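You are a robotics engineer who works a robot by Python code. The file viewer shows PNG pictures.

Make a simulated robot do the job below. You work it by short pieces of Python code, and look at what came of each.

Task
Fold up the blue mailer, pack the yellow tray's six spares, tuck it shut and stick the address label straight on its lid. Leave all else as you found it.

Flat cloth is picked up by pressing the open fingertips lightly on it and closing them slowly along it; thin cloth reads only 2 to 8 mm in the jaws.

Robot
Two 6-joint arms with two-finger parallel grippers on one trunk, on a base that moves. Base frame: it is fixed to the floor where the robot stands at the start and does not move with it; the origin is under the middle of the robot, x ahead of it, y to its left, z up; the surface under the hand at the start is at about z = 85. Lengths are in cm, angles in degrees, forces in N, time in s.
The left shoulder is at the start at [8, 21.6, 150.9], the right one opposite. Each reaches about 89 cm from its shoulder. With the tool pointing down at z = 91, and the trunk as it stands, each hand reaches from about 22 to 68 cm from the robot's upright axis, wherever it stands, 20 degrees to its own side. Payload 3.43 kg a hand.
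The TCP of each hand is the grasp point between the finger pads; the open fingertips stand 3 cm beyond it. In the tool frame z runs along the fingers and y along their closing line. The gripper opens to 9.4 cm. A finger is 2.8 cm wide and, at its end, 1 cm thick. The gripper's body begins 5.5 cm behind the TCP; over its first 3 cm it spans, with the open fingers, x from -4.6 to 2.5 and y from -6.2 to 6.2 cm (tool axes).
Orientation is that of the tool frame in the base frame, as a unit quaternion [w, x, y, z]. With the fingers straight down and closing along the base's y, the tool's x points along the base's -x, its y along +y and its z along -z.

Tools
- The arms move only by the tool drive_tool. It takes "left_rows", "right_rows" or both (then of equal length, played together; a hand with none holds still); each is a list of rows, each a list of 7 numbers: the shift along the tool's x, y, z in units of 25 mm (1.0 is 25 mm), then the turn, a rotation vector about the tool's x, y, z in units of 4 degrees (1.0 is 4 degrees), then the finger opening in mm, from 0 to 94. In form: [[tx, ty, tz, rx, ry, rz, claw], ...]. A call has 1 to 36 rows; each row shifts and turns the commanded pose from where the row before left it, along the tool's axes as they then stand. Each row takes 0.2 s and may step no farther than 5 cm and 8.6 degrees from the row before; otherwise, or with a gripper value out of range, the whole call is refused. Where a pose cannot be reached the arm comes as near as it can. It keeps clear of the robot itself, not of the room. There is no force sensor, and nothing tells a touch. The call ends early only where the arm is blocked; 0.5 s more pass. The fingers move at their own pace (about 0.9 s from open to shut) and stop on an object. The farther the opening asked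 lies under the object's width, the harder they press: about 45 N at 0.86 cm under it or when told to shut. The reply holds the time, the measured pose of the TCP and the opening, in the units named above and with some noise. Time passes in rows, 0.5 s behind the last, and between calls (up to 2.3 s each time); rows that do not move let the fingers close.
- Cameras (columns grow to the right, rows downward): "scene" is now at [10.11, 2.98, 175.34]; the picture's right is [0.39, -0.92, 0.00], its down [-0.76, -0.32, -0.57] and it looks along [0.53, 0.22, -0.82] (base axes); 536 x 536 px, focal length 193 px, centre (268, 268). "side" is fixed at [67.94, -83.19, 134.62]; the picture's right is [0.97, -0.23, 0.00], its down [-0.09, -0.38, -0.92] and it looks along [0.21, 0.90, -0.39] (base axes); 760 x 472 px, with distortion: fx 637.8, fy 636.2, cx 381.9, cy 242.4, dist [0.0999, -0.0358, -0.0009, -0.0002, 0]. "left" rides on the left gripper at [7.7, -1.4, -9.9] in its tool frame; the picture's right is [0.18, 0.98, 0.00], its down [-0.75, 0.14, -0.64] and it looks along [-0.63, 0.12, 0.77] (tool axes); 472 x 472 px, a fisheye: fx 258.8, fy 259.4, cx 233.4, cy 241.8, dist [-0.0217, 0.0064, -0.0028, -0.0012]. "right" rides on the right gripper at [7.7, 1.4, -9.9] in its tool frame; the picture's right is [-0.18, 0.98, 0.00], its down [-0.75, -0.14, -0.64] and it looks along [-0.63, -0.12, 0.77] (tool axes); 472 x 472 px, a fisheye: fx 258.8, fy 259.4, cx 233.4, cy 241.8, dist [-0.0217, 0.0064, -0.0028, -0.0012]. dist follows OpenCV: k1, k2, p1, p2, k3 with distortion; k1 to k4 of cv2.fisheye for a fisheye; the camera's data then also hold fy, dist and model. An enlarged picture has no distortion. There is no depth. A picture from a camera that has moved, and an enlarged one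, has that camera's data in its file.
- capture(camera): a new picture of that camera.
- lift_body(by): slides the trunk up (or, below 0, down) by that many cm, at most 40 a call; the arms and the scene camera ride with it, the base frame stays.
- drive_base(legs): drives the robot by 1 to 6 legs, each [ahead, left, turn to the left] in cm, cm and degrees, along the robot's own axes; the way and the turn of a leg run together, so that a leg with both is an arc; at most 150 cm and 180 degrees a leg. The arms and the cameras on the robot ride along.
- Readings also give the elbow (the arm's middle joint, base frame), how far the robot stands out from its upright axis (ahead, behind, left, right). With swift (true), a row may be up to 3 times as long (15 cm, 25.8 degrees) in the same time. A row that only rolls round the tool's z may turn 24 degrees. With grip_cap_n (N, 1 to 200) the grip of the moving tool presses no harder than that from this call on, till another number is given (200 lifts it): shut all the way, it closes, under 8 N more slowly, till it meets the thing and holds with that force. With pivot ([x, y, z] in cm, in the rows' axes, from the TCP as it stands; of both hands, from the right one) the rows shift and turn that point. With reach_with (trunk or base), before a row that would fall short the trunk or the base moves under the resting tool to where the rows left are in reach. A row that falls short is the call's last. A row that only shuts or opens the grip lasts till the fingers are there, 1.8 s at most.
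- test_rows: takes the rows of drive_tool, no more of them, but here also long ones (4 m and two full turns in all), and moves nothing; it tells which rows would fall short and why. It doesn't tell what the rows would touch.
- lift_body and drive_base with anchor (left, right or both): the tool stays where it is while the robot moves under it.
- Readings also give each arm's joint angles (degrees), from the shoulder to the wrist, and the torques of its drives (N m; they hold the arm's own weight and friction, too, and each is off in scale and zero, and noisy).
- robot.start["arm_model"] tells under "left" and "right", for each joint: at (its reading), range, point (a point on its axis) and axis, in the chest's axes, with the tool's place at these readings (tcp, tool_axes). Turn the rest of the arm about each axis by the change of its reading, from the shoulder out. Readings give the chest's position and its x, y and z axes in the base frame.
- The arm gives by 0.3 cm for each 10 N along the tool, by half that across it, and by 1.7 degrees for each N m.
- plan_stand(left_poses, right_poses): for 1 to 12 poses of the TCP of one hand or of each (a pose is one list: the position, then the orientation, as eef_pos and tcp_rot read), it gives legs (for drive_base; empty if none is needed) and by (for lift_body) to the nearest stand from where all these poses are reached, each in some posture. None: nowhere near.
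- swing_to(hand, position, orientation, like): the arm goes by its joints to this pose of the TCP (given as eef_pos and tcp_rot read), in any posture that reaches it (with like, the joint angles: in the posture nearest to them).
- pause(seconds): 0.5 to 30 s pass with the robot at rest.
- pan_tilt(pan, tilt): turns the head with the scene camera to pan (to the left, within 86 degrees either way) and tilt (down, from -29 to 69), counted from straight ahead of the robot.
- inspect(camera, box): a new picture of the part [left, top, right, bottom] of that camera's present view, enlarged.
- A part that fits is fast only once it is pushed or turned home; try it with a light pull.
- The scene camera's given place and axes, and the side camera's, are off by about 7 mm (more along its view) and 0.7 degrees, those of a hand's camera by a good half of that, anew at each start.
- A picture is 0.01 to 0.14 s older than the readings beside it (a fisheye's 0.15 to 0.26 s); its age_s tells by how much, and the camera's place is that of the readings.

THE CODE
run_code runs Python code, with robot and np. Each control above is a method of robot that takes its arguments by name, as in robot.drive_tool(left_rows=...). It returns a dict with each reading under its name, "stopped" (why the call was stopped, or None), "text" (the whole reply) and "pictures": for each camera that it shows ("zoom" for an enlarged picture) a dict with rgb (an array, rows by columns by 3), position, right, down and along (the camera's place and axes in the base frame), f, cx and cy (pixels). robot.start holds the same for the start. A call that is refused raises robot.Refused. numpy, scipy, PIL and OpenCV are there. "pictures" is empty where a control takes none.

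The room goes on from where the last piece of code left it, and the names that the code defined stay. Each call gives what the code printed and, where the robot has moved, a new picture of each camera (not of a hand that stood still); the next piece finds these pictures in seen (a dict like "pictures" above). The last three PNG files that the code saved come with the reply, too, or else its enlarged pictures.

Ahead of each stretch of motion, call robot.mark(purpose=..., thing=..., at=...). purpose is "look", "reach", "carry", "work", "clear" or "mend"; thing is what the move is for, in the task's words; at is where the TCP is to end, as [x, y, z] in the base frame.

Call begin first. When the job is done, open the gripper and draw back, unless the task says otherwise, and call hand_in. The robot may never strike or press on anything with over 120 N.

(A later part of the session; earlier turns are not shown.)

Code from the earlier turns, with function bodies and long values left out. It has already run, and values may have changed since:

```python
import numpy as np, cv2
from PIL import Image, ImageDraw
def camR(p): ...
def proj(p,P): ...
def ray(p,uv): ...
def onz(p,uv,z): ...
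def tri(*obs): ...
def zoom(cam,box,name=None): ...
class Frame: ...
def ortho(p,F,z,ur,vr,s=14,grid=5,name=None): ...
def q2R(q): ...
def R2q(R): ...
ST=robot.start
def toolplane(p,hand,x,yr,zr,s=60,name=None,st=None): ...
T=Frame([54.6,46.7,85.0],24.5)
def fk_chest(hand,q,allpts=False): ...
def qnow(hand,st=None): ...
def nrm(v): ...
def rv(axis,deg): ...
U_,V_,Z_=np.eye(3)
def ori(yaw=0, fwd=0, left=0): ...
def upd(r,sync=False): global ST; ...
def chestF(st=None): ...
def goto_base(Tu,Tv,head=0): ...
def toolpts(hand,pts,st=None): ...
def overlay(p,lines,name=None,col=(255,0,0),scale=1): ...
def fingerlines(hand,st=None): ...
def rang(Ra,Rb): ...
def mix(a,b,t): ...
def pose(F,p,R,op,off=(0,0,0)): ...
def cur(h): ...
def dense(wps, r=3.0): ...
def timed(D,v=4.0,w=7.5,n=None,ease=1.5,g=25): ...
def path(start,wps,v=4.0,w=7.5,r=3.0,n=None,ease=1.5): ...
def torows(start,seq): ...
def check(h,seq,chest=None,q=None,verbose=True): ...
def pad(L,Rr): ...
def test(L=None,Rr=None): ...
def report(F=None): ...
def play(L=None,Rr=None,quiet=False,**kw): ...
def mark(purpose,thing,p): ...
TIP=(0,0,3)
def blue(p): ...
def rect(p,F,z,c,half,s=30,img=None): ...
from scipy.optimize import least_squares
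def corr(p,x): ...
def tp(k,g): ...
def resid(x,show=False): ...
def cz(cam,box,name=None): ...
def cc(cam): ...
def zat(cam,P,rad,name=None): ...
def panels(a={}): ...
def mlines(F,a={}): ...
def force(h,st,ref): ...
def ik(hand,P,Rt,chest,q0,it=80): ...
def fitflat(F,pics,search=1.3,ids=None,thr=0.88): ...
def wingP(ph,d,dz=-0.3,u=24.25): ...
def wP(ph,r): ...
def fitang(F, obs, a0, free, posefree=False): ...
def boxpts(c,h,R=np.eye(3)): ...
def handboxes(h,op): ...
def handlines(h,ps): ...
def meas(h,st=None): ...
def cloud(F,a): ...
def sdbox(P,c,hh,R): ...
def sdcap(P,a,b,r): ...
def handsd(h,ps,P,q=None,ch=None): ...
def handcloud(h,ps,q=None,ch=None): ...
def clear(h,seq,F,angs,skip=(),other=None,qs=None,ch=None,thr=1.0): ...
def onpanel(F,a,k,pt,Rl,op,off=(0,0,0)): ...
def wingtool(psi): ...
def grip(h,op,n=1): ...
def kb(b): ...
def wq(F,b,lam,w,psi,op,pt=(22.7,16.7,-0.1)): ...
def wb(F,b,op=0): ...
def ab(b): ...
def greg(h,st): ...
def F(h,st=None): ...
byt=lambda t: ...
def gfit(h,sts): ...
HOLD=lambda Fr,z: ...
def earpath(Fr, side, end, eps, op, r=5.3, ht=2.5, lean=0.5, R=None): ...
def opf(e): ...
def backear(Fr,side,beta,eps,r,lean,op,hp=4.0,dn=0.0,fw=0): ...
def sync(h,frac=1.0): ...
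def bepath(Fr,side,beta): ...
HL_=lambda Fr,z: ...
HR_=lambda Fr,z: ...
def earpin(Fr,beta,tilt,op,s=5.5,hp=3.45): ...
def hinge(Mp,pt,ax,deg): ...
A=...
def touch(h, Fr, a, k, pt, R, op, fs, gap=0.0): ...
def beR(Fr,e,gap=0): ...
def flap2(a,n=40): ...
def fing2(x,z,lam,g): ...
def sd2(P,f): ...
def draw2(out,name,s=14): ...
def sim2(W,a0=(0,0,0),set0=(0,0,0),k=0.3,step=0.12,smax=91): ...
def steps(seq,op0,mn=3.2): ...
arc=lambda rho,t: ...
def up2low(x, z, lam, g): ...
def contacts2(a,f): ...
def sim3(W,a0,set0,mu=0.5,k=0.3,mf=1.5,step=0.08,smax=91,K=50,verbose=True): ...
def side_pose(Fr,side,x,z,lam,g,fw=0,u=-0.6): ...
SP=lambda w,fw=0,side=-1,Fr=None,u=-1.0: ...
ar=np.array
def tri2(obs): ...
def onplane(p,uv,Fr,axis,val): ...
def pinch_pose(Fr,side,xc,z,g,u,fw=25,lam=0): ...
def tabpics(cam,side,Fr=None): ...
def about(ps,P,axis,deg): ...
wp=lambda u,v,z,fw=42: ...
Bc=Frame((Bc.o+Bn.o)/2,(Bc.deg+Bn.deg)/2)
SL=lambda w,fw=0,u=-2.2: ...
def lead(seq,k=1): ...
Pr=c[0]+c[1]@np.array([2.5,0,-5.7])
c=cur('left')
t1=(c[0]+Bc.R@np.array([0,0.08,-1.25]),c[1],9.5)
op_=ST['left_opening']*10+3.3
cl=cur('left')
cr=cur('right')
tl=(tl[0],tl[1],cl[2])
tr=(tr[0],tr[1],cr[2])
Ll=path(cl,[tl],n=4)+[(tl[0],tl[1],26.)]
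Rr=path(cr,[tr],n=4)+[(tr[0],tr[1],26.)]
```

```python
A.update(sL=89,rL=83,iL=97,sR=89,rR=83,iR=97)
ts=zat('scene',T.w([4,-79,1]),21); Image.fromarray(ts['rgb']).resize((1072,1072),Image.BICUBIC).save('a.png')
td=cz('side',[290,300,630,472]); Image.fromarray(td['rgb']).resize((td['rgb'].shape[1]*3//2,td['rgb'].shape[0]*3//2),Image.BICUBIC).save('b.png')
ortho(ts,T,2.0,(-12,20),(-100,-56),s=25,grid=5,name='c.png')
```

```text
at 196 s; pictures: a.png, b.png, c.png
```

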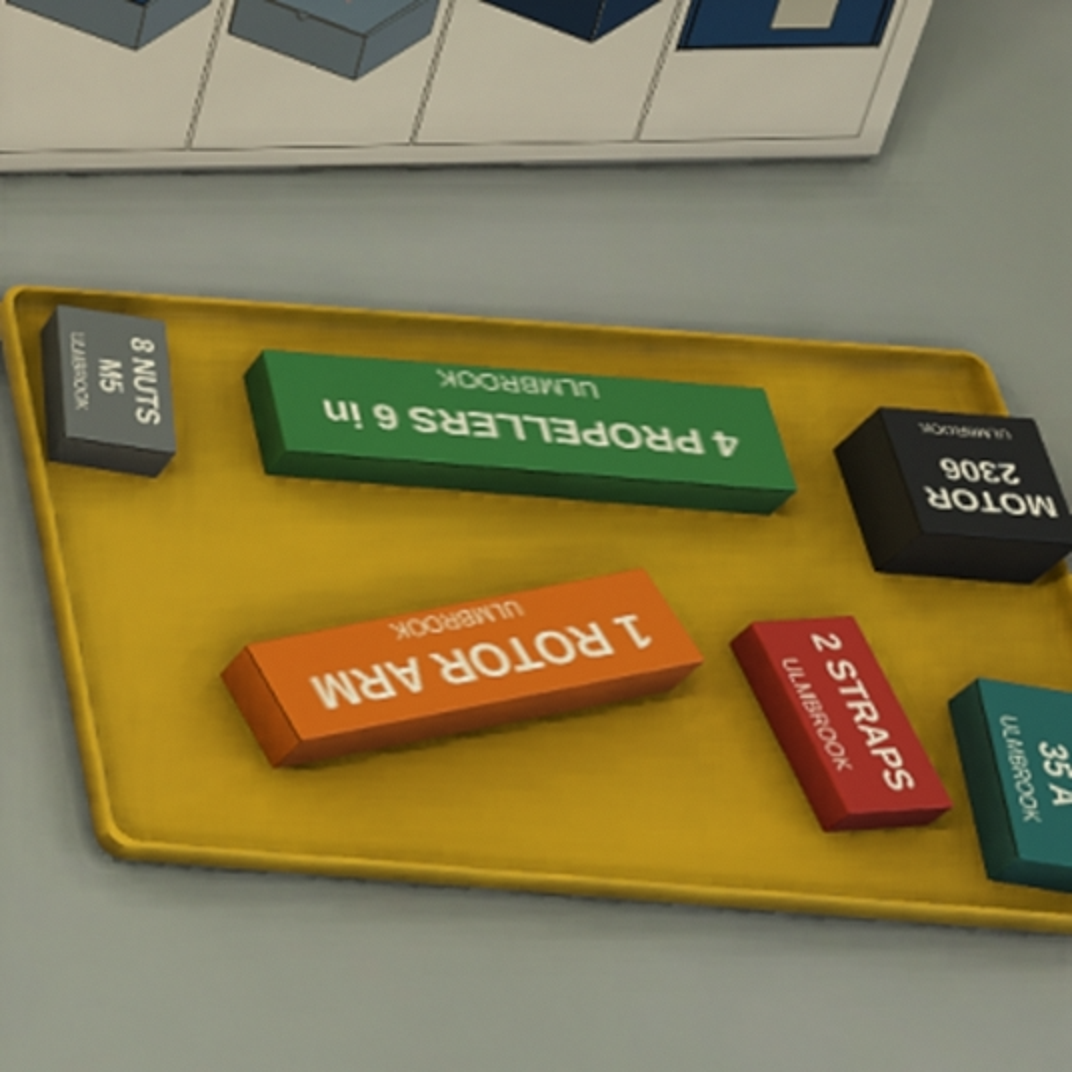

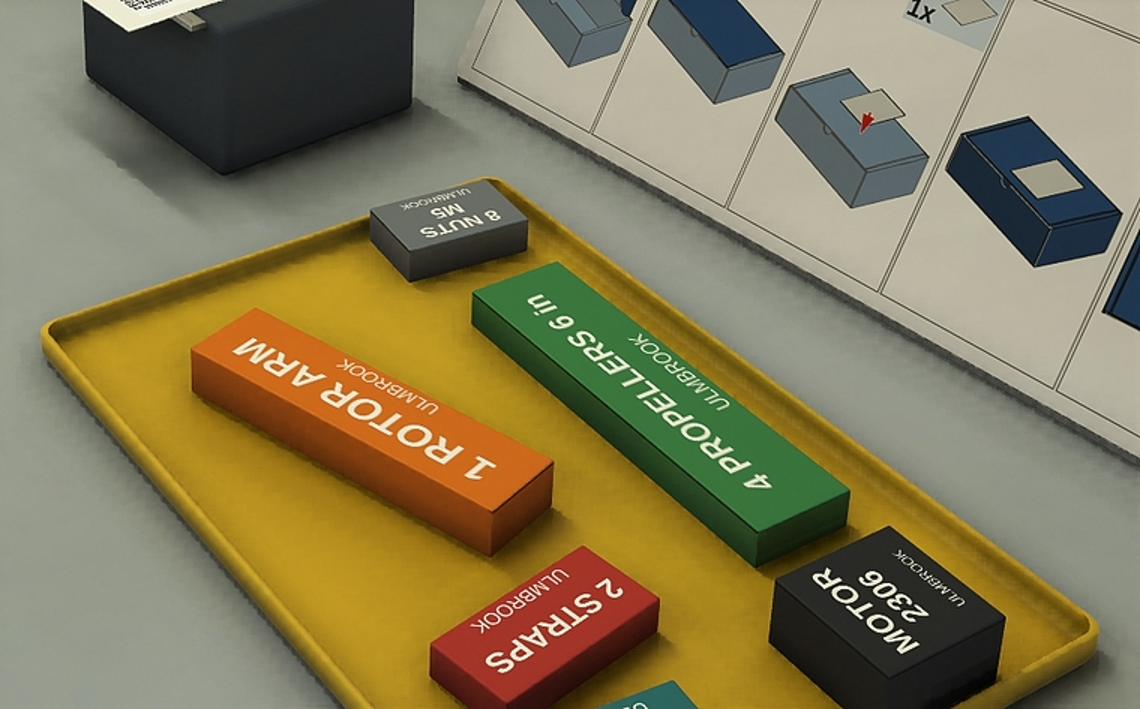

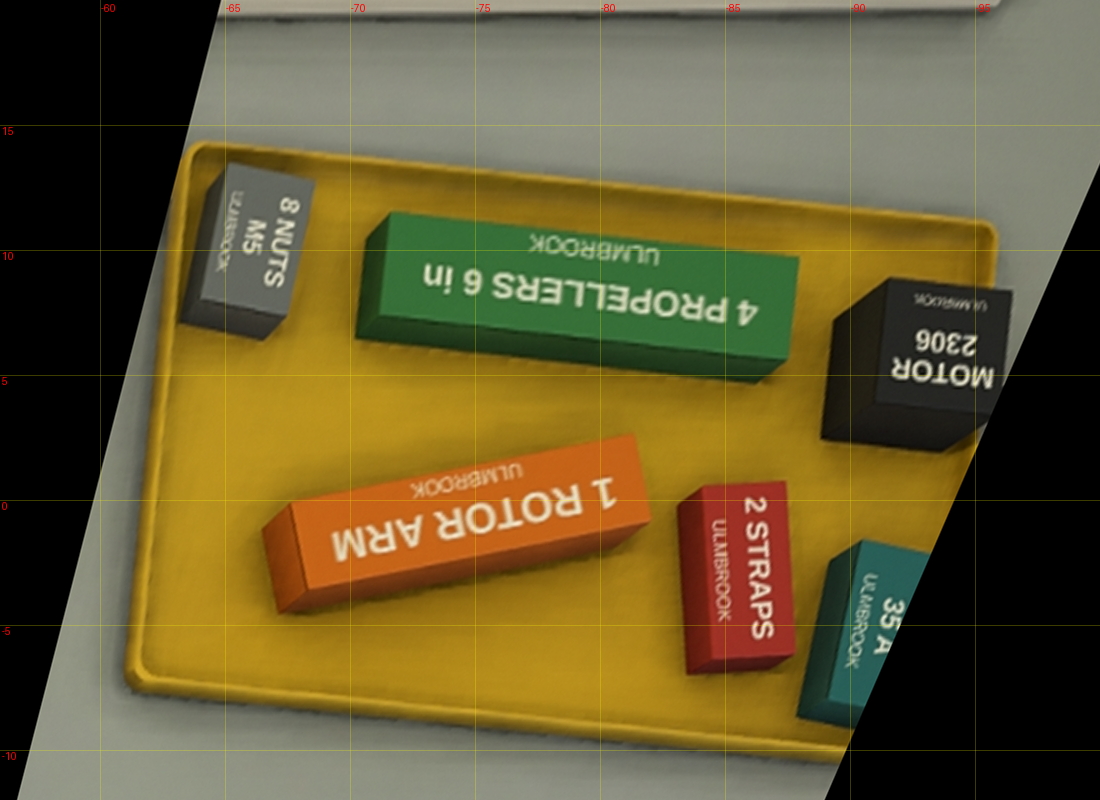

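```python
ts2=zat('scene',T.w([0,-90,1]),21); Image.fromarray(ts2['rgb']).resize((1072,1072),Image.BICUBIC).save('a.png')
def boxc(x):  # u,v,yaw,L,W,H,z0 -> corners dict (sl,sw,top)
    u,v,yw,L,W,H,z0=x; R=rv(Z_,yw)
    return {(a,b,c):T.w(np.array([u,v,z0+c*H])+R@np.array([a*L/2,b*W/2,0])) for a in(1,-1) for b in (1,-1) for c in (0,1)}
def fitbox(x0,obs,z0=None):
    x0=np.array(x0,float); C=boxc(x0); keys=[]
    for p,uv,top in obs:
        keys.append(min([k for k in C if k[2]==top],key=lambda k:np.linalg.norm(proj(p,C[k])-uv)))
    def f(x):
        C=boxc(x); r=[]
        for (p,uv,top),k in zip(obs,keys): r+=list((proj(p,C[k])-uv)/p['f']*np.linalg.norm(C[k]-p['position']))
        return np.r_[r,(x[6]-(0.3 if z0 is None else z0))*(0.5 if z0 is None else 10)]
    s=least_squares(f,x0,loss='soft_l1',f_scale=0.15); print(np.round(s.x,2),'res max %.2f'%np.abs(s.fun).max()); return s.x
S=lambda x,y,t:(ts,(np.array([x,y])+0.5)/2-0.5,t); D_=lambda x,y,t:(td,(np.array([x,y])+0.5)/1.5-0.5,t)
IT={}
IT['N']=fitbox([10.4,-66.1,-12,5.6,3.5,1.8,.3],[S(57,306,1),S(164,322,1),S(175,455,1),S(66,438,1),S(51,459,0),S(157,477,0),D_(371,209,1),D_(486,179,1),D_(528,219,1),D_(409,251,1),D_(409,283,0),D_(527,250,0)])
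IT['P']=fitbox([8.5,-79.2,84,16.3,4.2,2.2,.3],[S(263,350,1),S(765,389,1),S(795,490,1),S(283,451,1),S(266,473,0),S(773,513,0),D_(472,293,1),D_(556,262,1),D_(850,491,1),D_(757,532,1),D_(756,566,0),D_(848,524,0),D_(472,322,0)])
IT['R']=fitbox([-0.7,-74.5,101,14,3.6,2.5,.3],[S(244,647,1),S(642,568,1),S(704,660,1),S(299,740,1),S(277,768,0),S(221,676,0),D_(191,347,1),D_(255,308,1),D_(554,462,1),D_(491,511,1),D_(490,556,0),D_(552,506,0),D_(192,386,0)])
IT['S']=fitbox([-2.8,-85.8,2,7,3.4,1.7,.3],[S(752,622,1),S(853,616,1),S(951,808,1),S(847,814,1),S(825,832,0),S(730,642,0),D_(430,646,1),D_(582,545,1),D_(660,595,1),D_(507,702,1),D_(659,629,0)])
IT['M']=fitbox([5.3,-92.3,84,5,5,3.6,.3],[S(880,408,1),S(1033,418,1),S(920,531,1),S(875,571,0),S(1030,583,0),S(835,449,0),D_(775,577,1),D_(889,526,1),D_(1006,617,1),D_(891,673,1),D_(769,641,0)])
```

```text
[ 10.32 -66.24 -11.91   5.53   3.5    1.45   0.62] res max 0.16
[  8.46 -79.45  83.58  16.43   4.09   1.39   0.69] res max 0.20
[ -0.78 -74.44 101.2   13.91   3.49   1.83   0.66] res max 0.18
[ -2.78 -85.98   3.03   6.95   3.28   1.25   0.67] res max 0.18
[  5.39 -92.66  83.51   4.9    4.87   2.45   0.69] res max 0.19
at 196 s; pictures: a.png
```

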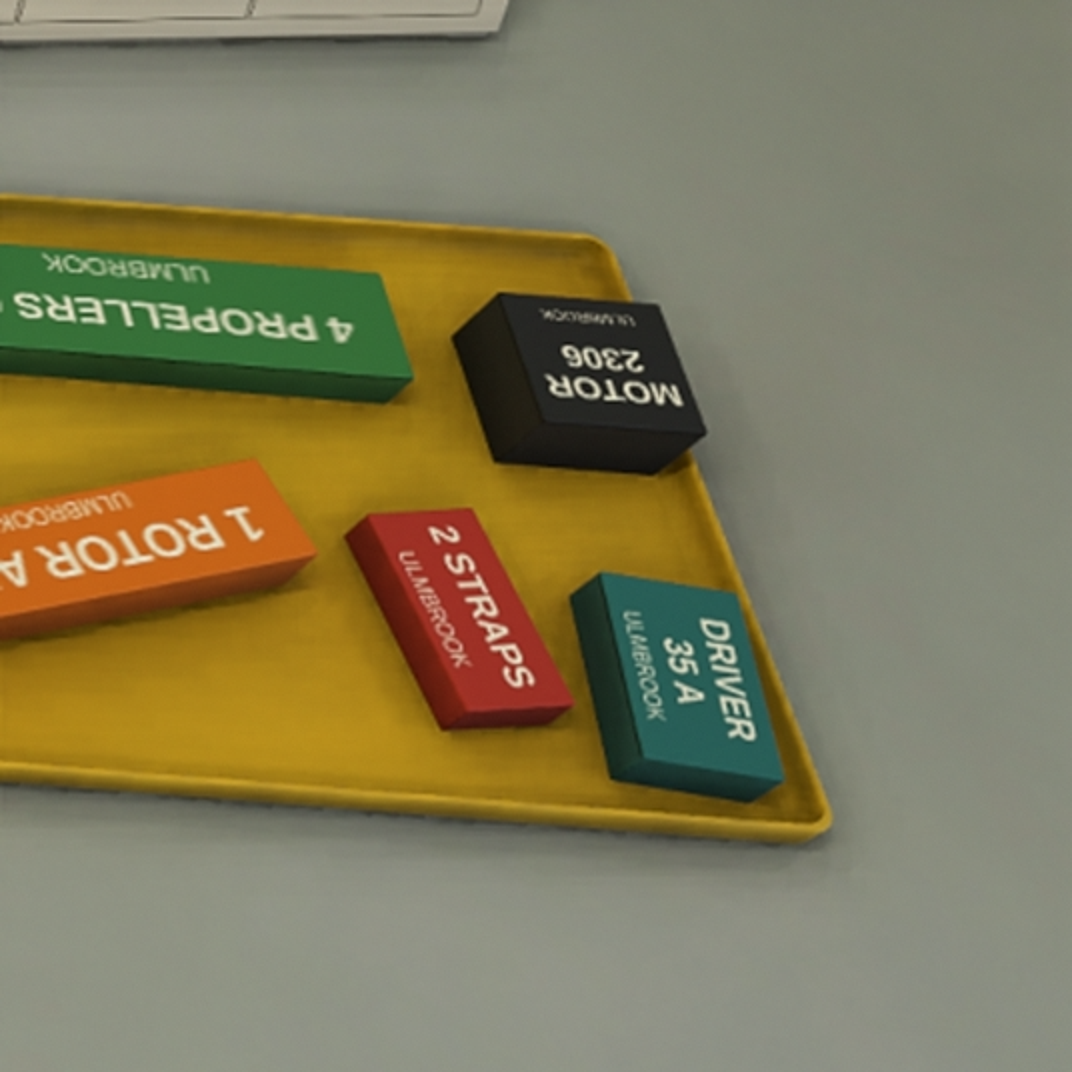

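```python
S2=lambda x,y,t:(ts2,(np.array([x,y])+0.5)/2-0.5,t)
IT['D']=fitbox([-5.6,-91.8,-13,6.4,4,1.7,.67],[S2(602,573,1),S2(738,591,1),S2(783,783,1),S2(642,761,1),S2(611,779,0),S2(752,801,0),S2(570,601,0),D_(671,681,1)],z0=0.67)
ch0=chestF(); print(T.l(ch0.o),ch0.deg-T.deg, ST['robot x, y, heading'])
def chest_at(Tu,Tv,dz,head=0): return Frame(T.w([Tu-0.9,Tv,150.85-85+dz]),T.deg+head)
def qsol(h,ps,ch,q0=None):
    best=None
    for q in ([q0] if q0 is not None else [])+[np.array([0,10,70,0,-80,y]) for y in (0,-80,80)]:
        q2,e,m=ik(h,ps[0],ps[1],ch,np.array(q,float))
        if best is None or (e<0.05,m)>(best[1]<0.05,best[2]): best=(q2,e,m)
    return best
picks={'P':(8.5,-79.5,83.6),'R':(-0.8,-74.4,101.2),'M':(5.4,-92.7,83.5),'N':(10.3,-66.2,-12),'S':(-2.8,-86,3),'D':(-5.6,-91.8,-13),
 'pP':(-7.5,-30,90),'pR':(-13.5,-30,90),'pL':(-12,-23,0),'pRr':(-12,-37,0),'lab':(3,-47,0)}
for dz in (-10,-15,-20,-25,-30):
    ch=chest_at(-55,-37,dz); row=[]
    for k,(u,v,yw) in picks.items():
        r=[qsol('right',pose(T,[u,v,z],ori(yw),50,TIP),ch) for z in (0.5,12)]
        row.append('%s %s'%(k,'/'.join(('%d'%m if e<0.05 else 'X') for q,e,m in r)))
    print(dz,'  '.join(row))
print(robot.start['arm_model']['right'] if False else [ (j['range']) for j in robot.start['arm_model']['right']['joints']] if 'joints' in robot.start['arm_model']['right'] else robot.start['arm_model']['right'].keys())
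```

```text
[ -5.3  -91.58 -12.09   6.45   3.94   1.45   0.67] res max 0.21
[-61.69 -11.44  65.85] 0.1146665443477346 [3.29, 10.72, 24.6]
-10 P 10/13  R 18/X  M X/21  N 24/11  S 22/2  D 23/3  pP 18/X  pR 14/X  pL 19/0  pRr 12/X  lab 21/2
-15 P 25/6  R 9/X  M X/13  N 22/3  S 13/X  D 14/X  pP 9/X  pR 5/X  pL 10/X  pRr 4/X  lab 12/X
-20 P 16/X  R 1/X  M 22/5  N 13/X  S 5/X  D 6/X  pP 1/X  pR X/X  pL 2/X  pRr X/X  lab 4/X
-25 P 8/X  R X/X  M 15/0  N 5/X  S X/X  D X/X  pP X/X  pR X/X  pL X/X  pRr X/X  lab X/X
-30 P 1/X  R X/X  M 7/X  N X/X  S X/X  D X/X  pP X/X  pR X/X  pL X/X  pRr X/X  lab X/X
dict_keys(['at', 'range', 'point', 'axis', 'slides', 'tcp', 'tool_axes'])
at 196 s; pictures: none, as the robot has not moved
```

```python
def shift(ps,d,op=None,Fr=None): return (ps[0]+(Fr or T).R@np.array(d,float),ps[1],ps[2] if op is None else op)
cl=cur('left'); cr=cur('right')
l1=shift(cl,[0,-13,0]); r1=shift(cr,[0,-13,0])
Ls=path(cl,[l1],v=2.2,ease=2); Rs=path(cr,[r1],v=2.2,ease=2)
Bs=Frame(Bc.o+T.R@np.array([0,-12.6,0]),Bc.deg)
l2=shift(l1,[-0.3,0.4,3]); l3=shift(l1,[-0.5,0.5,8.0]); lpark=pose(T,[-13,0,12],ori(-25,28),26,TIP)
r2=shift(r1,[-0.3,0.4,3]); r3=shift(r1,[-0.5,0.3,8.0]); rpre=pose(T,[-7,-52,18],ori(84,15),62,TIP)
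Lu=path(l1,[l2,l3,lpark],v=3.2,r=1.5); Ru=path(r1,[r2,r3,rpre],v=3.2,w=8.3,r=1.5)
ql=check('left',Ls+Lu); qr=check('right',Rs+Ru); test(Ls+Lu+[Lu[-1]]*(len(Ru)-len(Lu)),Rs+Ru)
r_=clear('left',Lu[1:],Bs,A,qs=ql[len(Ls)+1:],thr=1.5); r_=clear('right',Ru[1:],Bs,A,qs=qr[len(Rs)+1:],thr=2.5)
print(len(Ls),len(Lu),len(Ru))
print(qsol('left',lpark,chest_at(-55,-37,-10)))
```

```text
left rows 17 ik err 0.01 margin 38 jump 10 lowest(elbow/wrist/cam) 7.5 q end [-19.  -6. 109.  -9. -76.  -6.]
right rows 22 ik err 0.01 margin 17 jump 10 lowest(elbow/wrist/cam) 7.5 q end [  25.   17.   95.    6.  -98. -107.]
every row is in reach
left clearance {('efL', 'tip+'): (1.2, 0), ('efL', 'fin+'): (1.5, 0), ('efL', 'tip-'): (1.2, 0), ('ebL', 'tip+'): (1.0, 0), ('ebL', 'tip-'): (1.4, 0), ('sL', 'tip+'): (0.6, 0), ('sL', 'fin+'): (0.6, 0), ('rL', 'tip+'): (0.6, 0), ('rL', 'fin+'): (0.6, 0), ('rL', 'tip-'): (1.0, 1), ('rL', 'fin-'): (1.1, 0), ('iL', 'tip+'): (1.3, 0), ('iL', 'fin+'): (1.3, 0), ('iL', 'tip-'): (1.0, 0), ('iL', 'fin-'): (1.1, 0), 'bench': (5.6, 0)}
right clearance {('efR', 'tip+'): (1.4, 0), ('efR', 'fin+'): (1.8, 0), ('efR', 'tip-'): (1.1, 0), ('efR', 'fin-'): (1.6, 0), ('ebR', 'tip+'): (1.3, 0), ('ebR', 'tip-'): (1.1, 0), ('sR', 'tip+'): (1.6, 0), ('sR', 'fin+'): (1.7, 0), ('sR', 'tip-'): (0.8, 0), ('sR', 'fin-'): (0.8, 0), ('rR', 'tip+'): (1.0, 0), ('rR', 'fin+'): (1.0, 0), ('rR', 'tip-'): (0.8, 0), ('rR', 'fin-'): (0.8, 0), ('iR', 'tip+'): (0.9, 0), ('iR', 'fin+'): (1.0, 0), ('iR', 'tip-'): (1.4, 0), ('iR', 'fin-'): (1.5, 0), 'bench': (5.9, 0)}
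8 9 14
(array([ 32.86,  -6.83, 128.06,  14.87, -96.93, -52.87]), 0.004075522763993283, 18.074744447775586)
at 196 s; pictures: scene, side
```

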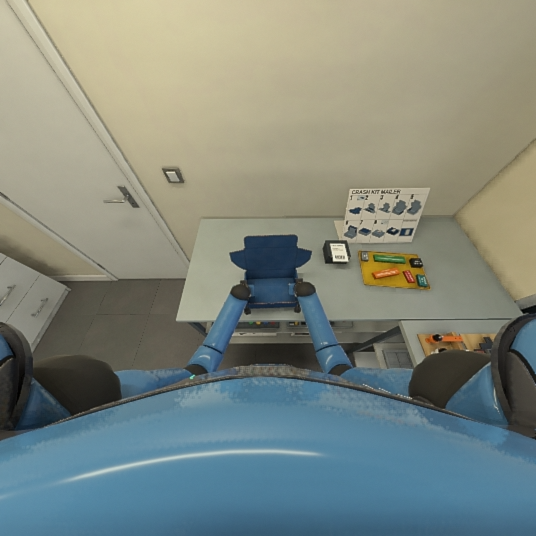

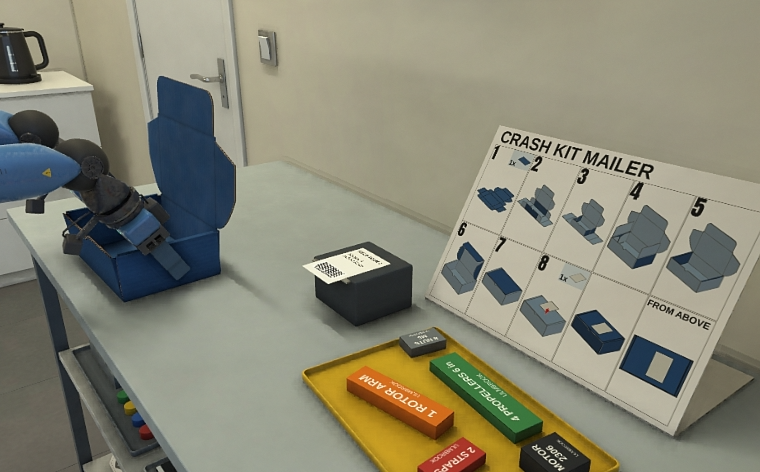

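```python
mark('carry','blue mailer, nearer to the tray',Rs[-1])
play(Ls,Rs)
print(F('left'),F('right'))
ps_=zat('scene',Bs.w([2,0,6]),24); overlay(ps_,mlines(Bs,A),'a.png')
pd_=zat('side',Bs.w([2,0,8]),17); overlay(pd_,mlines(Bs,A),'b.png')
```

```text
left at [-10.58 -13.86   5.3 ] meas-cmd [ 0.    0.18 -0.  ] rot err 0.1 open 2.67 tq [0.94, 9.93, 0.02, 5.71, -0.35, 0.63, -0.22]
right at [-10.25 -38.8    5.14] meas-cmd [-0.2  -0.17 -0.16] rot err 0.8 open 2.6 tq [1.62, 9.72, -0.86, 6.33, 0.12, 0.32, 0.13]
t 197.9 chest z 150.84
[-1.   -0.53  0.53] [-1.36  0.24  1.2 ]
at 198 s; pictures: scene, right, left, side, a.png, b.png
```

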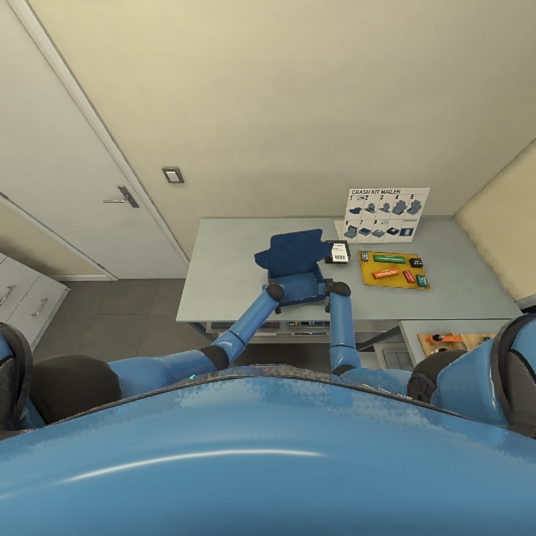

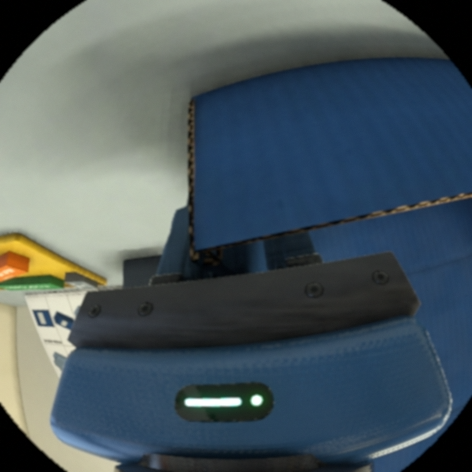

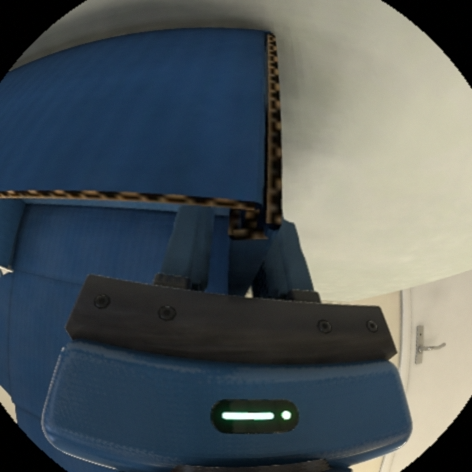

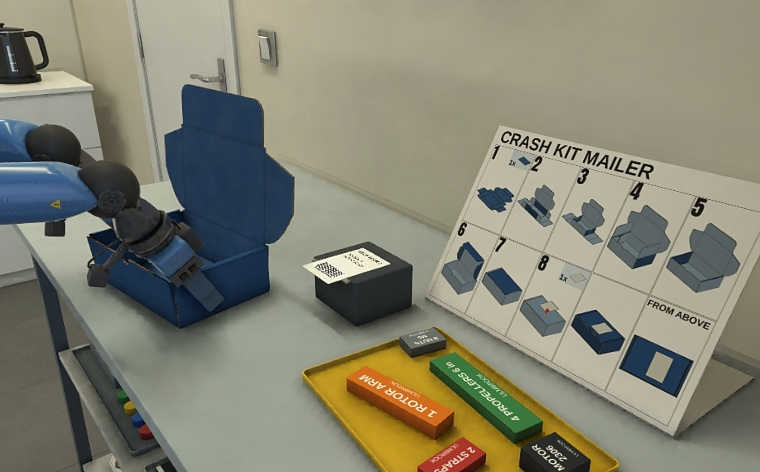

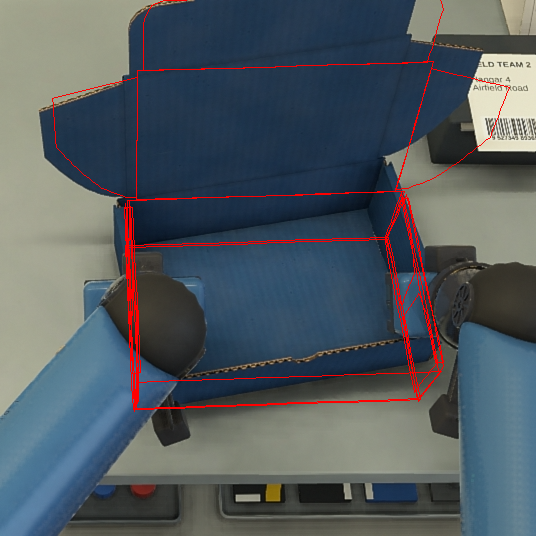

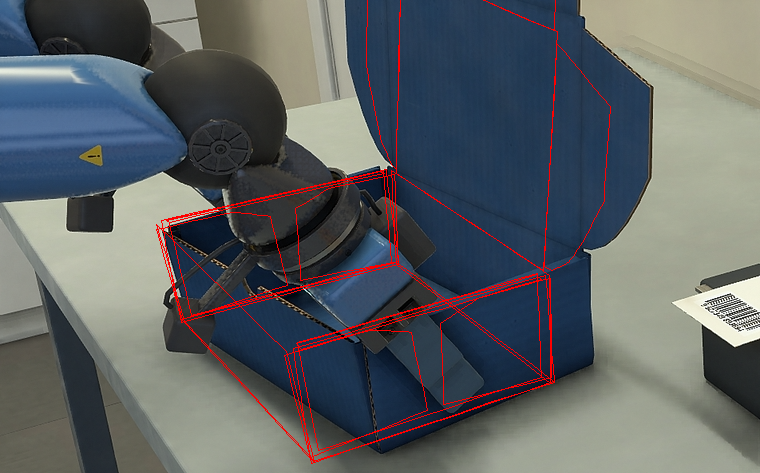

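```python
obs=[(pd_,'sR',(-8.3,-12.68,-0.3),ar([381,453.])),(pd_,'sR',(-8.3,-20.6,-0.3),ar([364,340.])),(pd_,'sR',(8.3,-12.68,-0.3),ar([593,369.])),(pd_,'sR',(8.3,-20.6,-0.3),ar([584,254.])),
 (pd_,'sL',(-8.3,20.6,-0.15),ar([166,229.])),(pd_,'wR',(28.8,-18.55,-0.15),ar([652,87.])),(pd_,'wR',(22.9,-18.55,-0.15),ar([650,177.])),
 (ps_,'wL',(28.8,18.55,-0.15),ar([40,112.])),(ps_,'wL',(22.9,18.55,-0.15),ar([45,157.])),(ps_,'wR',(28.8,-18.55,-0.15),ar([481,50.])),(ps_,'lid',(31.9,11.7,0),ar([123,76.])),(ps_,'lid',(31.9,-11.7,0),ar([411,35.])),
 (ps_,'sL',(8.3,20.6,-0.3),ar([113,206.])),(ps_,'f',(-16,0,-0.15),ar([303,358.])),(ps_,'base',(8.1,-11.85,0),ar([367,209.]))]
a_,G_=fitang(Frame(Bs.o+T.R@ar([1.3,0.3,0]),Bs.deg+7),obs,A,['lid','wL','wR','f'],posefree=True)
Bc=G_; A.update(lid=a_['lid'],wL=a_['wL'],wR=a_['wR'],f=a_['f'])
overlay(ps_,mlines(Bc,A),'a.png'); overlay(pd_,mlines(Bc,A),'b.png')
cl=cur('left'); cr=cur('right')
l2=shift(cl,[-0.2,0.3,3]); l3=shift(cl,[-0.3,0.3,8.0]); lpark=pose(T,[-13,1,12],ori(-45,28),26,TIP)
r2=shift(cr,[0.5,0.2,3]); r3=shift(cr,[0.6,0.2,8.0]); rpre=pose(T,[-7,-52,18],ori(84,15),62,TIP)
Lu=path(cl,[l2,l3,lpark],v=3.2,r=1.5); Ru=path(cr,[r2,r3,rpre],v=3.2,w=8.3,r=1.5)
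ql=check('left',Lu); qr=check('right',Ru)
r_=clear('left',[cl]+Lu,Bc,A,thr=0.8); r_=clear('right',[cr]+Ru,Bc,A,thr=0.8)
```

```text
{'b': 85.5, 'lid': -2.1, 'wL': -3.8, 'f': 85.5, 'efR': 90.0, 'efL': 92.0, 'ebL': 90.0, 'ebR': 90.0, 'sR': 89.0, 'rR': 83.0, 'iR': 97.0, 'iL': 97.0, 'sL': 89.0, 'rL': 83.0, 'wR': 0.6} T [ -8.53 -26.06   0.31] 34.2 res [-0.17  0.12 -0.03  0.03  0.02 -0.42  0.18  0.29  0.04 -0.17  0.09  0.09 -0.01  0.16 -0.08 -0.08 -0.03  0.09  0.04  0.02  0.02  0.08 -0.09  0.01  0.04 -0.02
  0.15 -0.03 -0.29  0.01]
left rows 10 ik err 0.00 margin 37 jump 11 lowest(elbow/wrist/cam) 8.5 q end [-17.  -7. 110.  -8. -76. -28.]
right rows 14 ik err 0.01 margin 17 jump 10 lowest(elbow/wrist/cam) 8.5 q end [  25.   17.   95.    6.  -98. -107.]
left clearance {('ebL', 'tip+'): (0.5, 0), ('ebL', 'fin+'): (0.7, 0), ('sL', 'rail'): (0.5, 0), ('sL', 'tip+'): (0.3, 0), ('sL', 'fin+'): (0.4, 0), ('rL', 'rail'): (0.4, 0), ('rL', 'fin+'): (0.5, 0), ('rL', 'fin-'): (0.6, 1), ('iL', 'rail'): (0.4, 0), ('iL', 'fin-'): (0.6, 1), 'bench': (2.0, 0), ('rL', 'tip+'): (0.6, 2), ('rL', 'tip-'): (0.7, 2), ('iL', 'tip-'): (0.6, 2)}
right clearance {('f', 'rail'): (0.7, 0), ('efR', 'tip-'): (0.6, 1), ('efR', 'fin-'): (0.4, 0), ('sR', 'rail'): (0.6, 0), ('sR', 'tip-'): (0.3, 2), ('sR', 'fin-'): (0.0, 0), ('rR', 'rail'): (0.7, 0), ('rR', 'fin-'): (0.0, 0), ('iR', 'rail'): (0.7, 0), ('iR', 'tip+'): (0.8, 1), ('iR', 'fin-'): (0.7, 0), 'bench': (2.0, 0), ('rR', 'tip-'): (0.3, 2)}
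at 198 s; pictures: a.png, b.png
```

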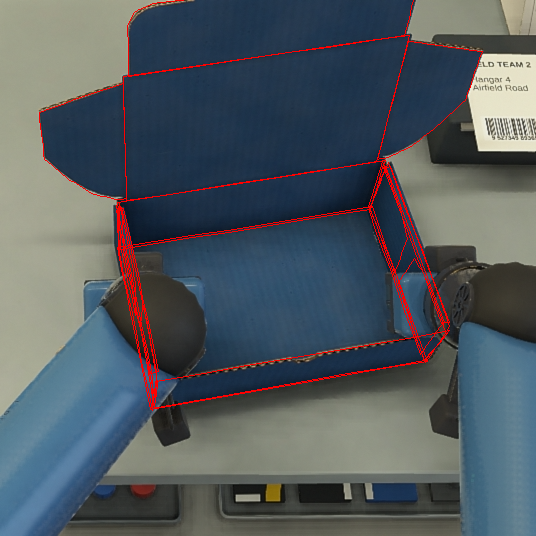

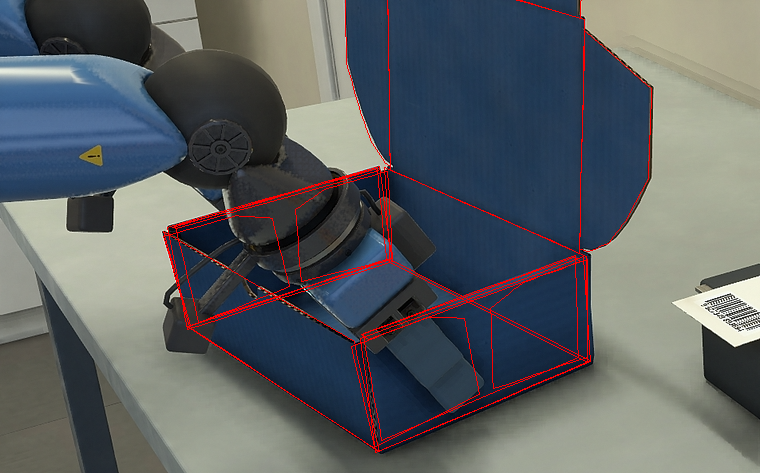

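```python
cl=cur('left'); cr=cur('right')
l2=shift(cl,[-0.1,0.1,3],38); l3=shift(cl,[-0.2,0.1,8.0],38); lpark=pose(T,[-14,0,12],ori(-40,28),30,TIP)
r2=shift(cr,[0.2,-0.1,3],38); r3=shift(cr,[0.4,-0.1,8.0],38); rpre=pose(T,[-7,-52,18],ori(84,15),62,TIP)
Lu=lead(path(cl,[l2,l3,lpark],v=3.2,r=1.5),2); Ru=lead(path(cr,[r2,r3,rpre],v=3.2,w=8.3,r=1.5),2)
Lu=steps([(p,R,38.) for p,R,o in Lu],26); Ru=[(p,R,38. if i<4 else 62.) for i,(p,R,o) in enumerate(Ru)]
mark('clear','blue mailer',Ru[-1])
play(Lu,Ru)
ps_=zat('scene',Bc.w([2,0,6]),24); overlay(ps_,mlines(Bc,A),'a.png')
print(goto_base(-55,-37,0))
```

```text
left at [-15.32  -0.11  14.61] meas-cmd [ 0.09 -0.11 -0.04] rot err 0.6 open 3.81 tq [-0.08, 5.76, 0.32, 6.06, -0.24, 0.57, -0.06]
right at [ -7.69 -52.21  20.53] meas-cmd [ 0.08 -0.21 -0.37] rot err 0.8 open 6.17 tq [1.1, 14.78, -0.92, 6.43, 0.07, 0.07, 0.15]
t 201.2 chest z 150.84
[[6.579392333635156, -25.539111389714716, -0.10000000000000142]]
at 201 s; pictures: scene, right, left, side, a.png
```

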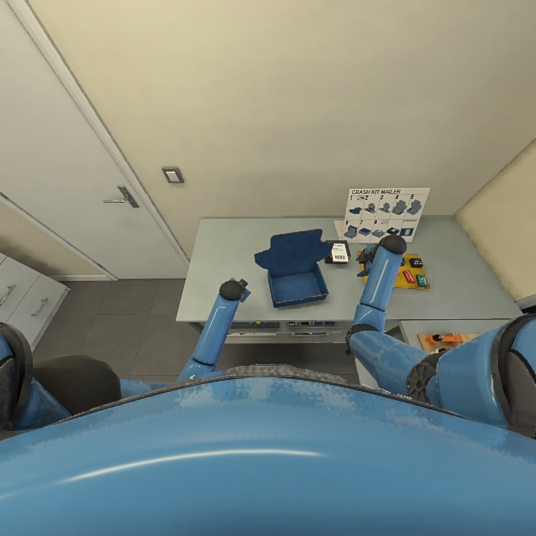

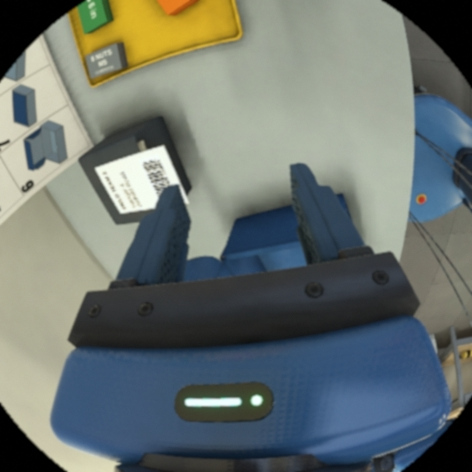

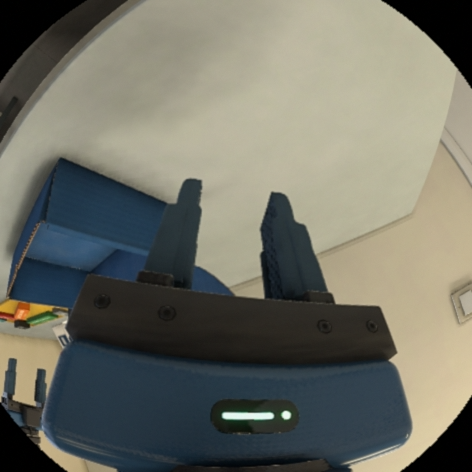

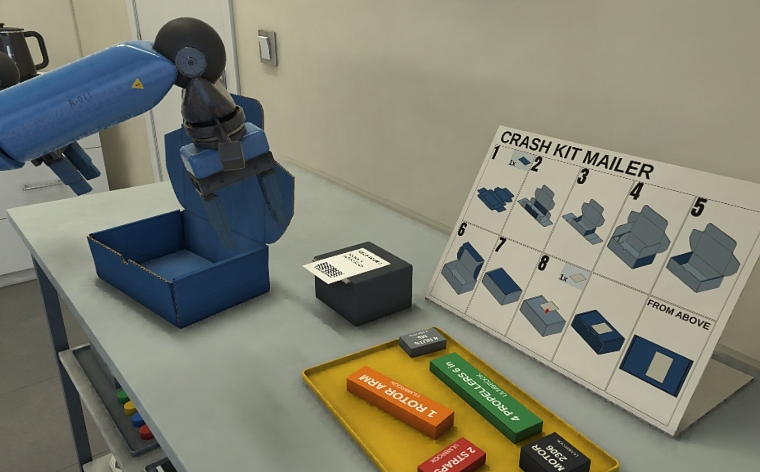

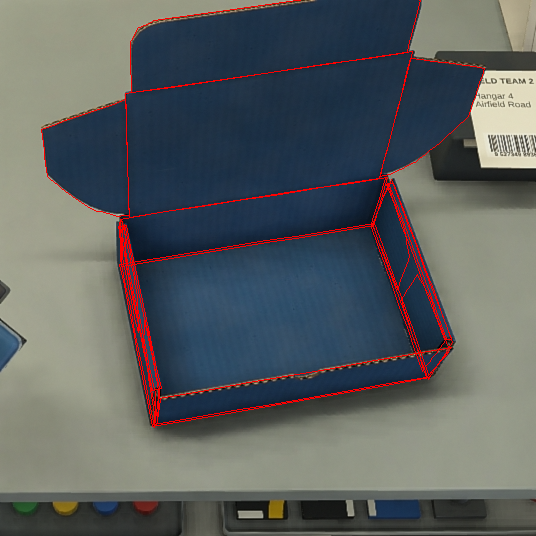

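```python
LB1=zat('right',T.w([11,-48,7]),9,'a.png'); LB2=zat('side',T.w([11,-48,6]),7,'b.png'); LB3=zat('scene',T.w([11,-48,7]),10)
pf=cz('scene',[300,280,500,420]); Image.fromarray(pf['rgb']).resize((pf['rgb'].shape[1]*2,pf['rgb'].shape[0]*2)).save('c.png')
print(ST['stands out'])
```

```text
[58.8, 40.7, 34.8, 51.2]
at 201 s; pictures: a.png, b.png, c.png
```

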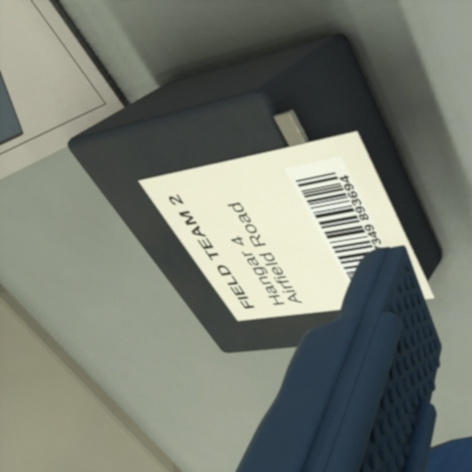

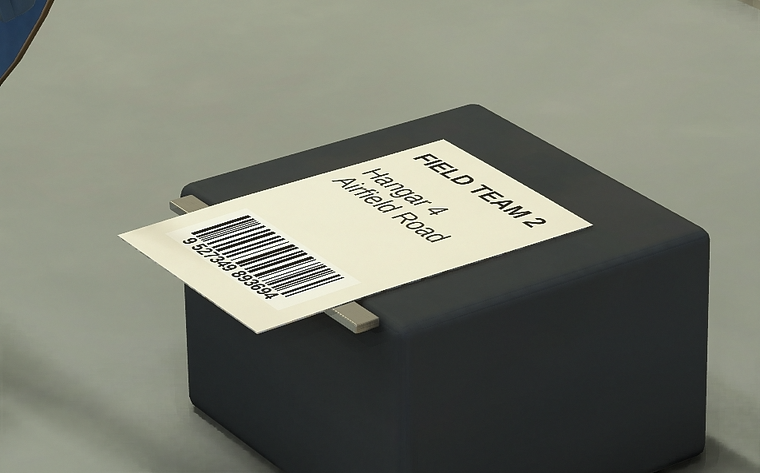

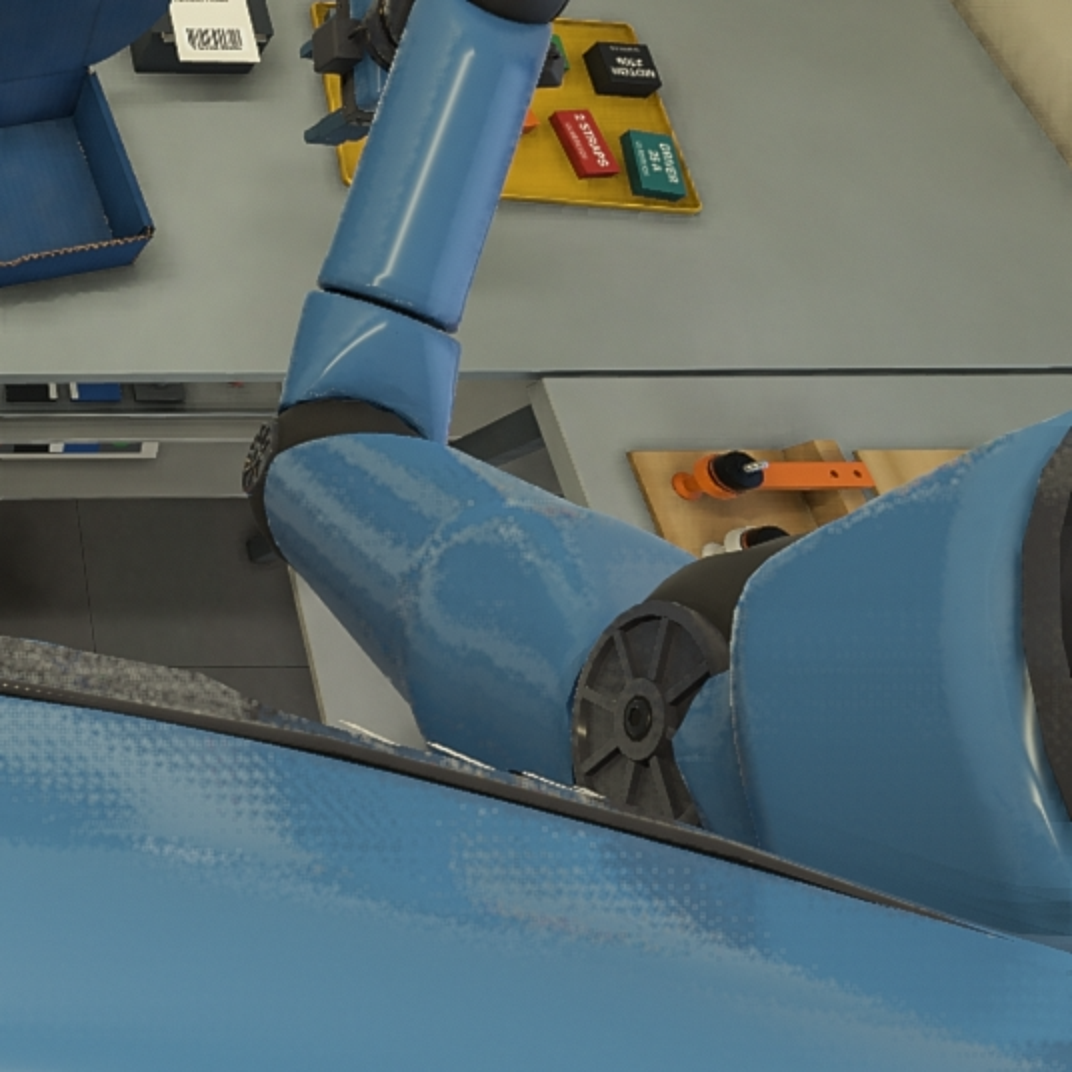

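```python
for nm,uv,zs in (('top corner',(541,378),(85,82)),('castor',(262,555),(0,4)),('shelf edge a',(292,572),(12,18,25)),('shelf edge b',(323,720),(12,18,25)),('bench shelf edge',(100,497),(12,18,25))):
    for z in zs:
        o,d=ray(pf,(np.array(uv)+0.5)/2-0.5); X=o+d*(z-o[2])/d[2]; print(nm,z,np.round(T.l(X)[:2],1))
pr=cc('right'); Image.fromarray(pr['rgb']).save('a.png')
pb=cz('right',[380,60,472,260],'b.png')
```

```text
top corner 85 [-25.3 -74.2]
top corner 82 [-24.4 -76.2]
castor 0 [-27.8 -79. ]
castor 4 [-28.4 -77.5]
shelf edge a 12 [-31.7 -78.2]
shelf edge a 18 [-32.5 -75.8]
shelf edge a 25 [-33.3 -73. ]
shelf edge b 12 [-50.  -77.9]
shelf edge b 18 [-50.1 -75.5]
shelf edge b 25 [-50.1 -72.7]
bench shelf edge 12 [-21.2 -52.1]
bench shelf edge 18 [-22.3 -50.6]
bench shelf edge 25 [-23.6 -48.9]
at 201 s; pictures: a.png, b.png
```

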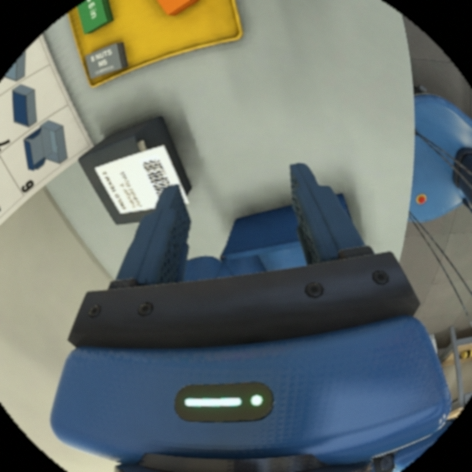

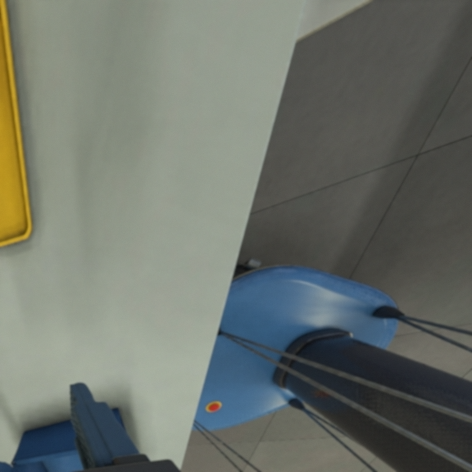

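```python
robot.mark(purpose='reach',thing='green propeller box in the yellow tray',at=[float(x) for x in T.w([-1,-77.7,10.5])])
r=robot.drive_base(legs=goto_base(-55,-37,0),anchor='left'); upd(r,True); print(r['stopped'],r['time'])
print(T.l(np.r_[r['robot x, y, heading'][:2],85]),r['robot x, y, heading'][2]); report()
ps_=zat('scene',T.w([0,-55,4]),50,'a.png')
```

```text
None 207.2
[-54.66 -36.93   0.  ] 24.5
left at [-15.36  -0.01  14.59] meas-cmd [0. 0. 0.] rot err 0.0 open 3.81 tq [-0.3, 4.51, 0.03, 5.68, 0.4, 0.59, -0.11]
right at [ -1.11 -77.83  20.68] meas-cmd [0. 0. 0.] rot err 0.0 open 6.17 tq [1.47, 15.11, -0.76, 6.22, 0.11, -0.05, 0.14]
t 207.2 chest z 150.91
at 207 s; pictures: scene, right, side, a.png
```

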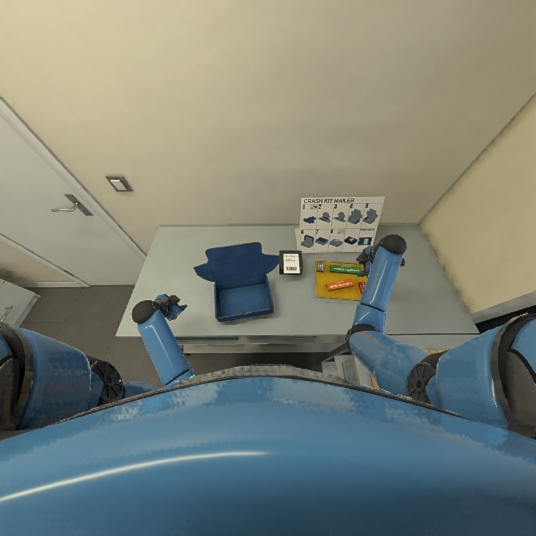

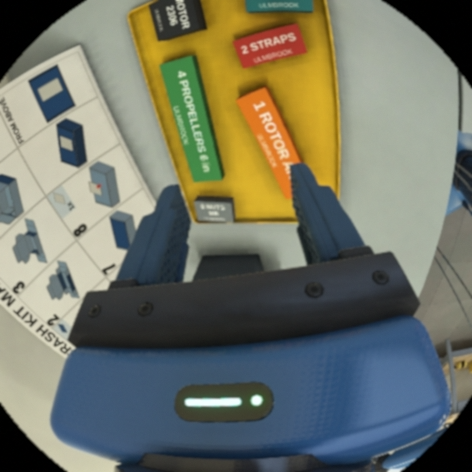

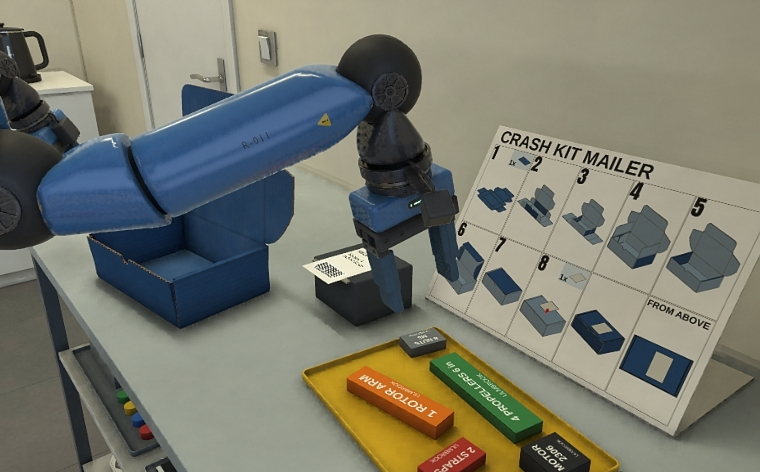

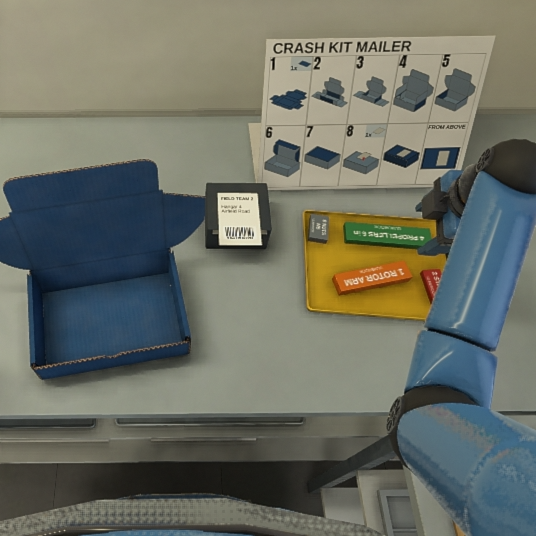

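```python
H1=zat('right',T.w([3,-80,1.5]),17); HS=zat('scene',T.w([4,-75,1]),17)
r=robot.lift_body(by=-10,anchor='left'); upd(r,True); print(r['stopped'],r['time']); report()
H2=zat('right',T.w([3,-80,1.5]),15)
def boxlines(x):
    C=boxc(x); return [[C[(1,1,c)],C[(1,-1,c)],C[(-1,-1,c)],C[(-1,1,c)],C[(1,1,c)]] for c in (0,1)]+[[C[(a,b,0)],C[(a,b,1)]] for a in(1,-1) for b in(1,-1)]
allb=lambda: sum([boxlines(x) for x in IT.values()],[])
overlay(H1,allb(),'a.png',scale=2); overlay(H2,allb(),'b.png',scale=2); overlay(HS,allb(),'c.png',scale=2)
```

```text
None 209.4
left at [-15.39  -0.04  14.61] meas-cmd [0. 0. 0.] rot err 0.0 open 3.81 tq [-0.02, 5.31, -0.54, 5.28, 0.3, 0.41, -0.07]
right at [ -1.24 -77.84  10.62] meas-cmd [0. 0. 0.] rot err 0.0 open 6.17 tq [1.23, 15.12, -0.82, 6.25, 0.12, 0.02, 0.16]
t 209.4 chest z 141.34
at 209 s; pictures: scene, right, side, a.png, b.png, c.png
```

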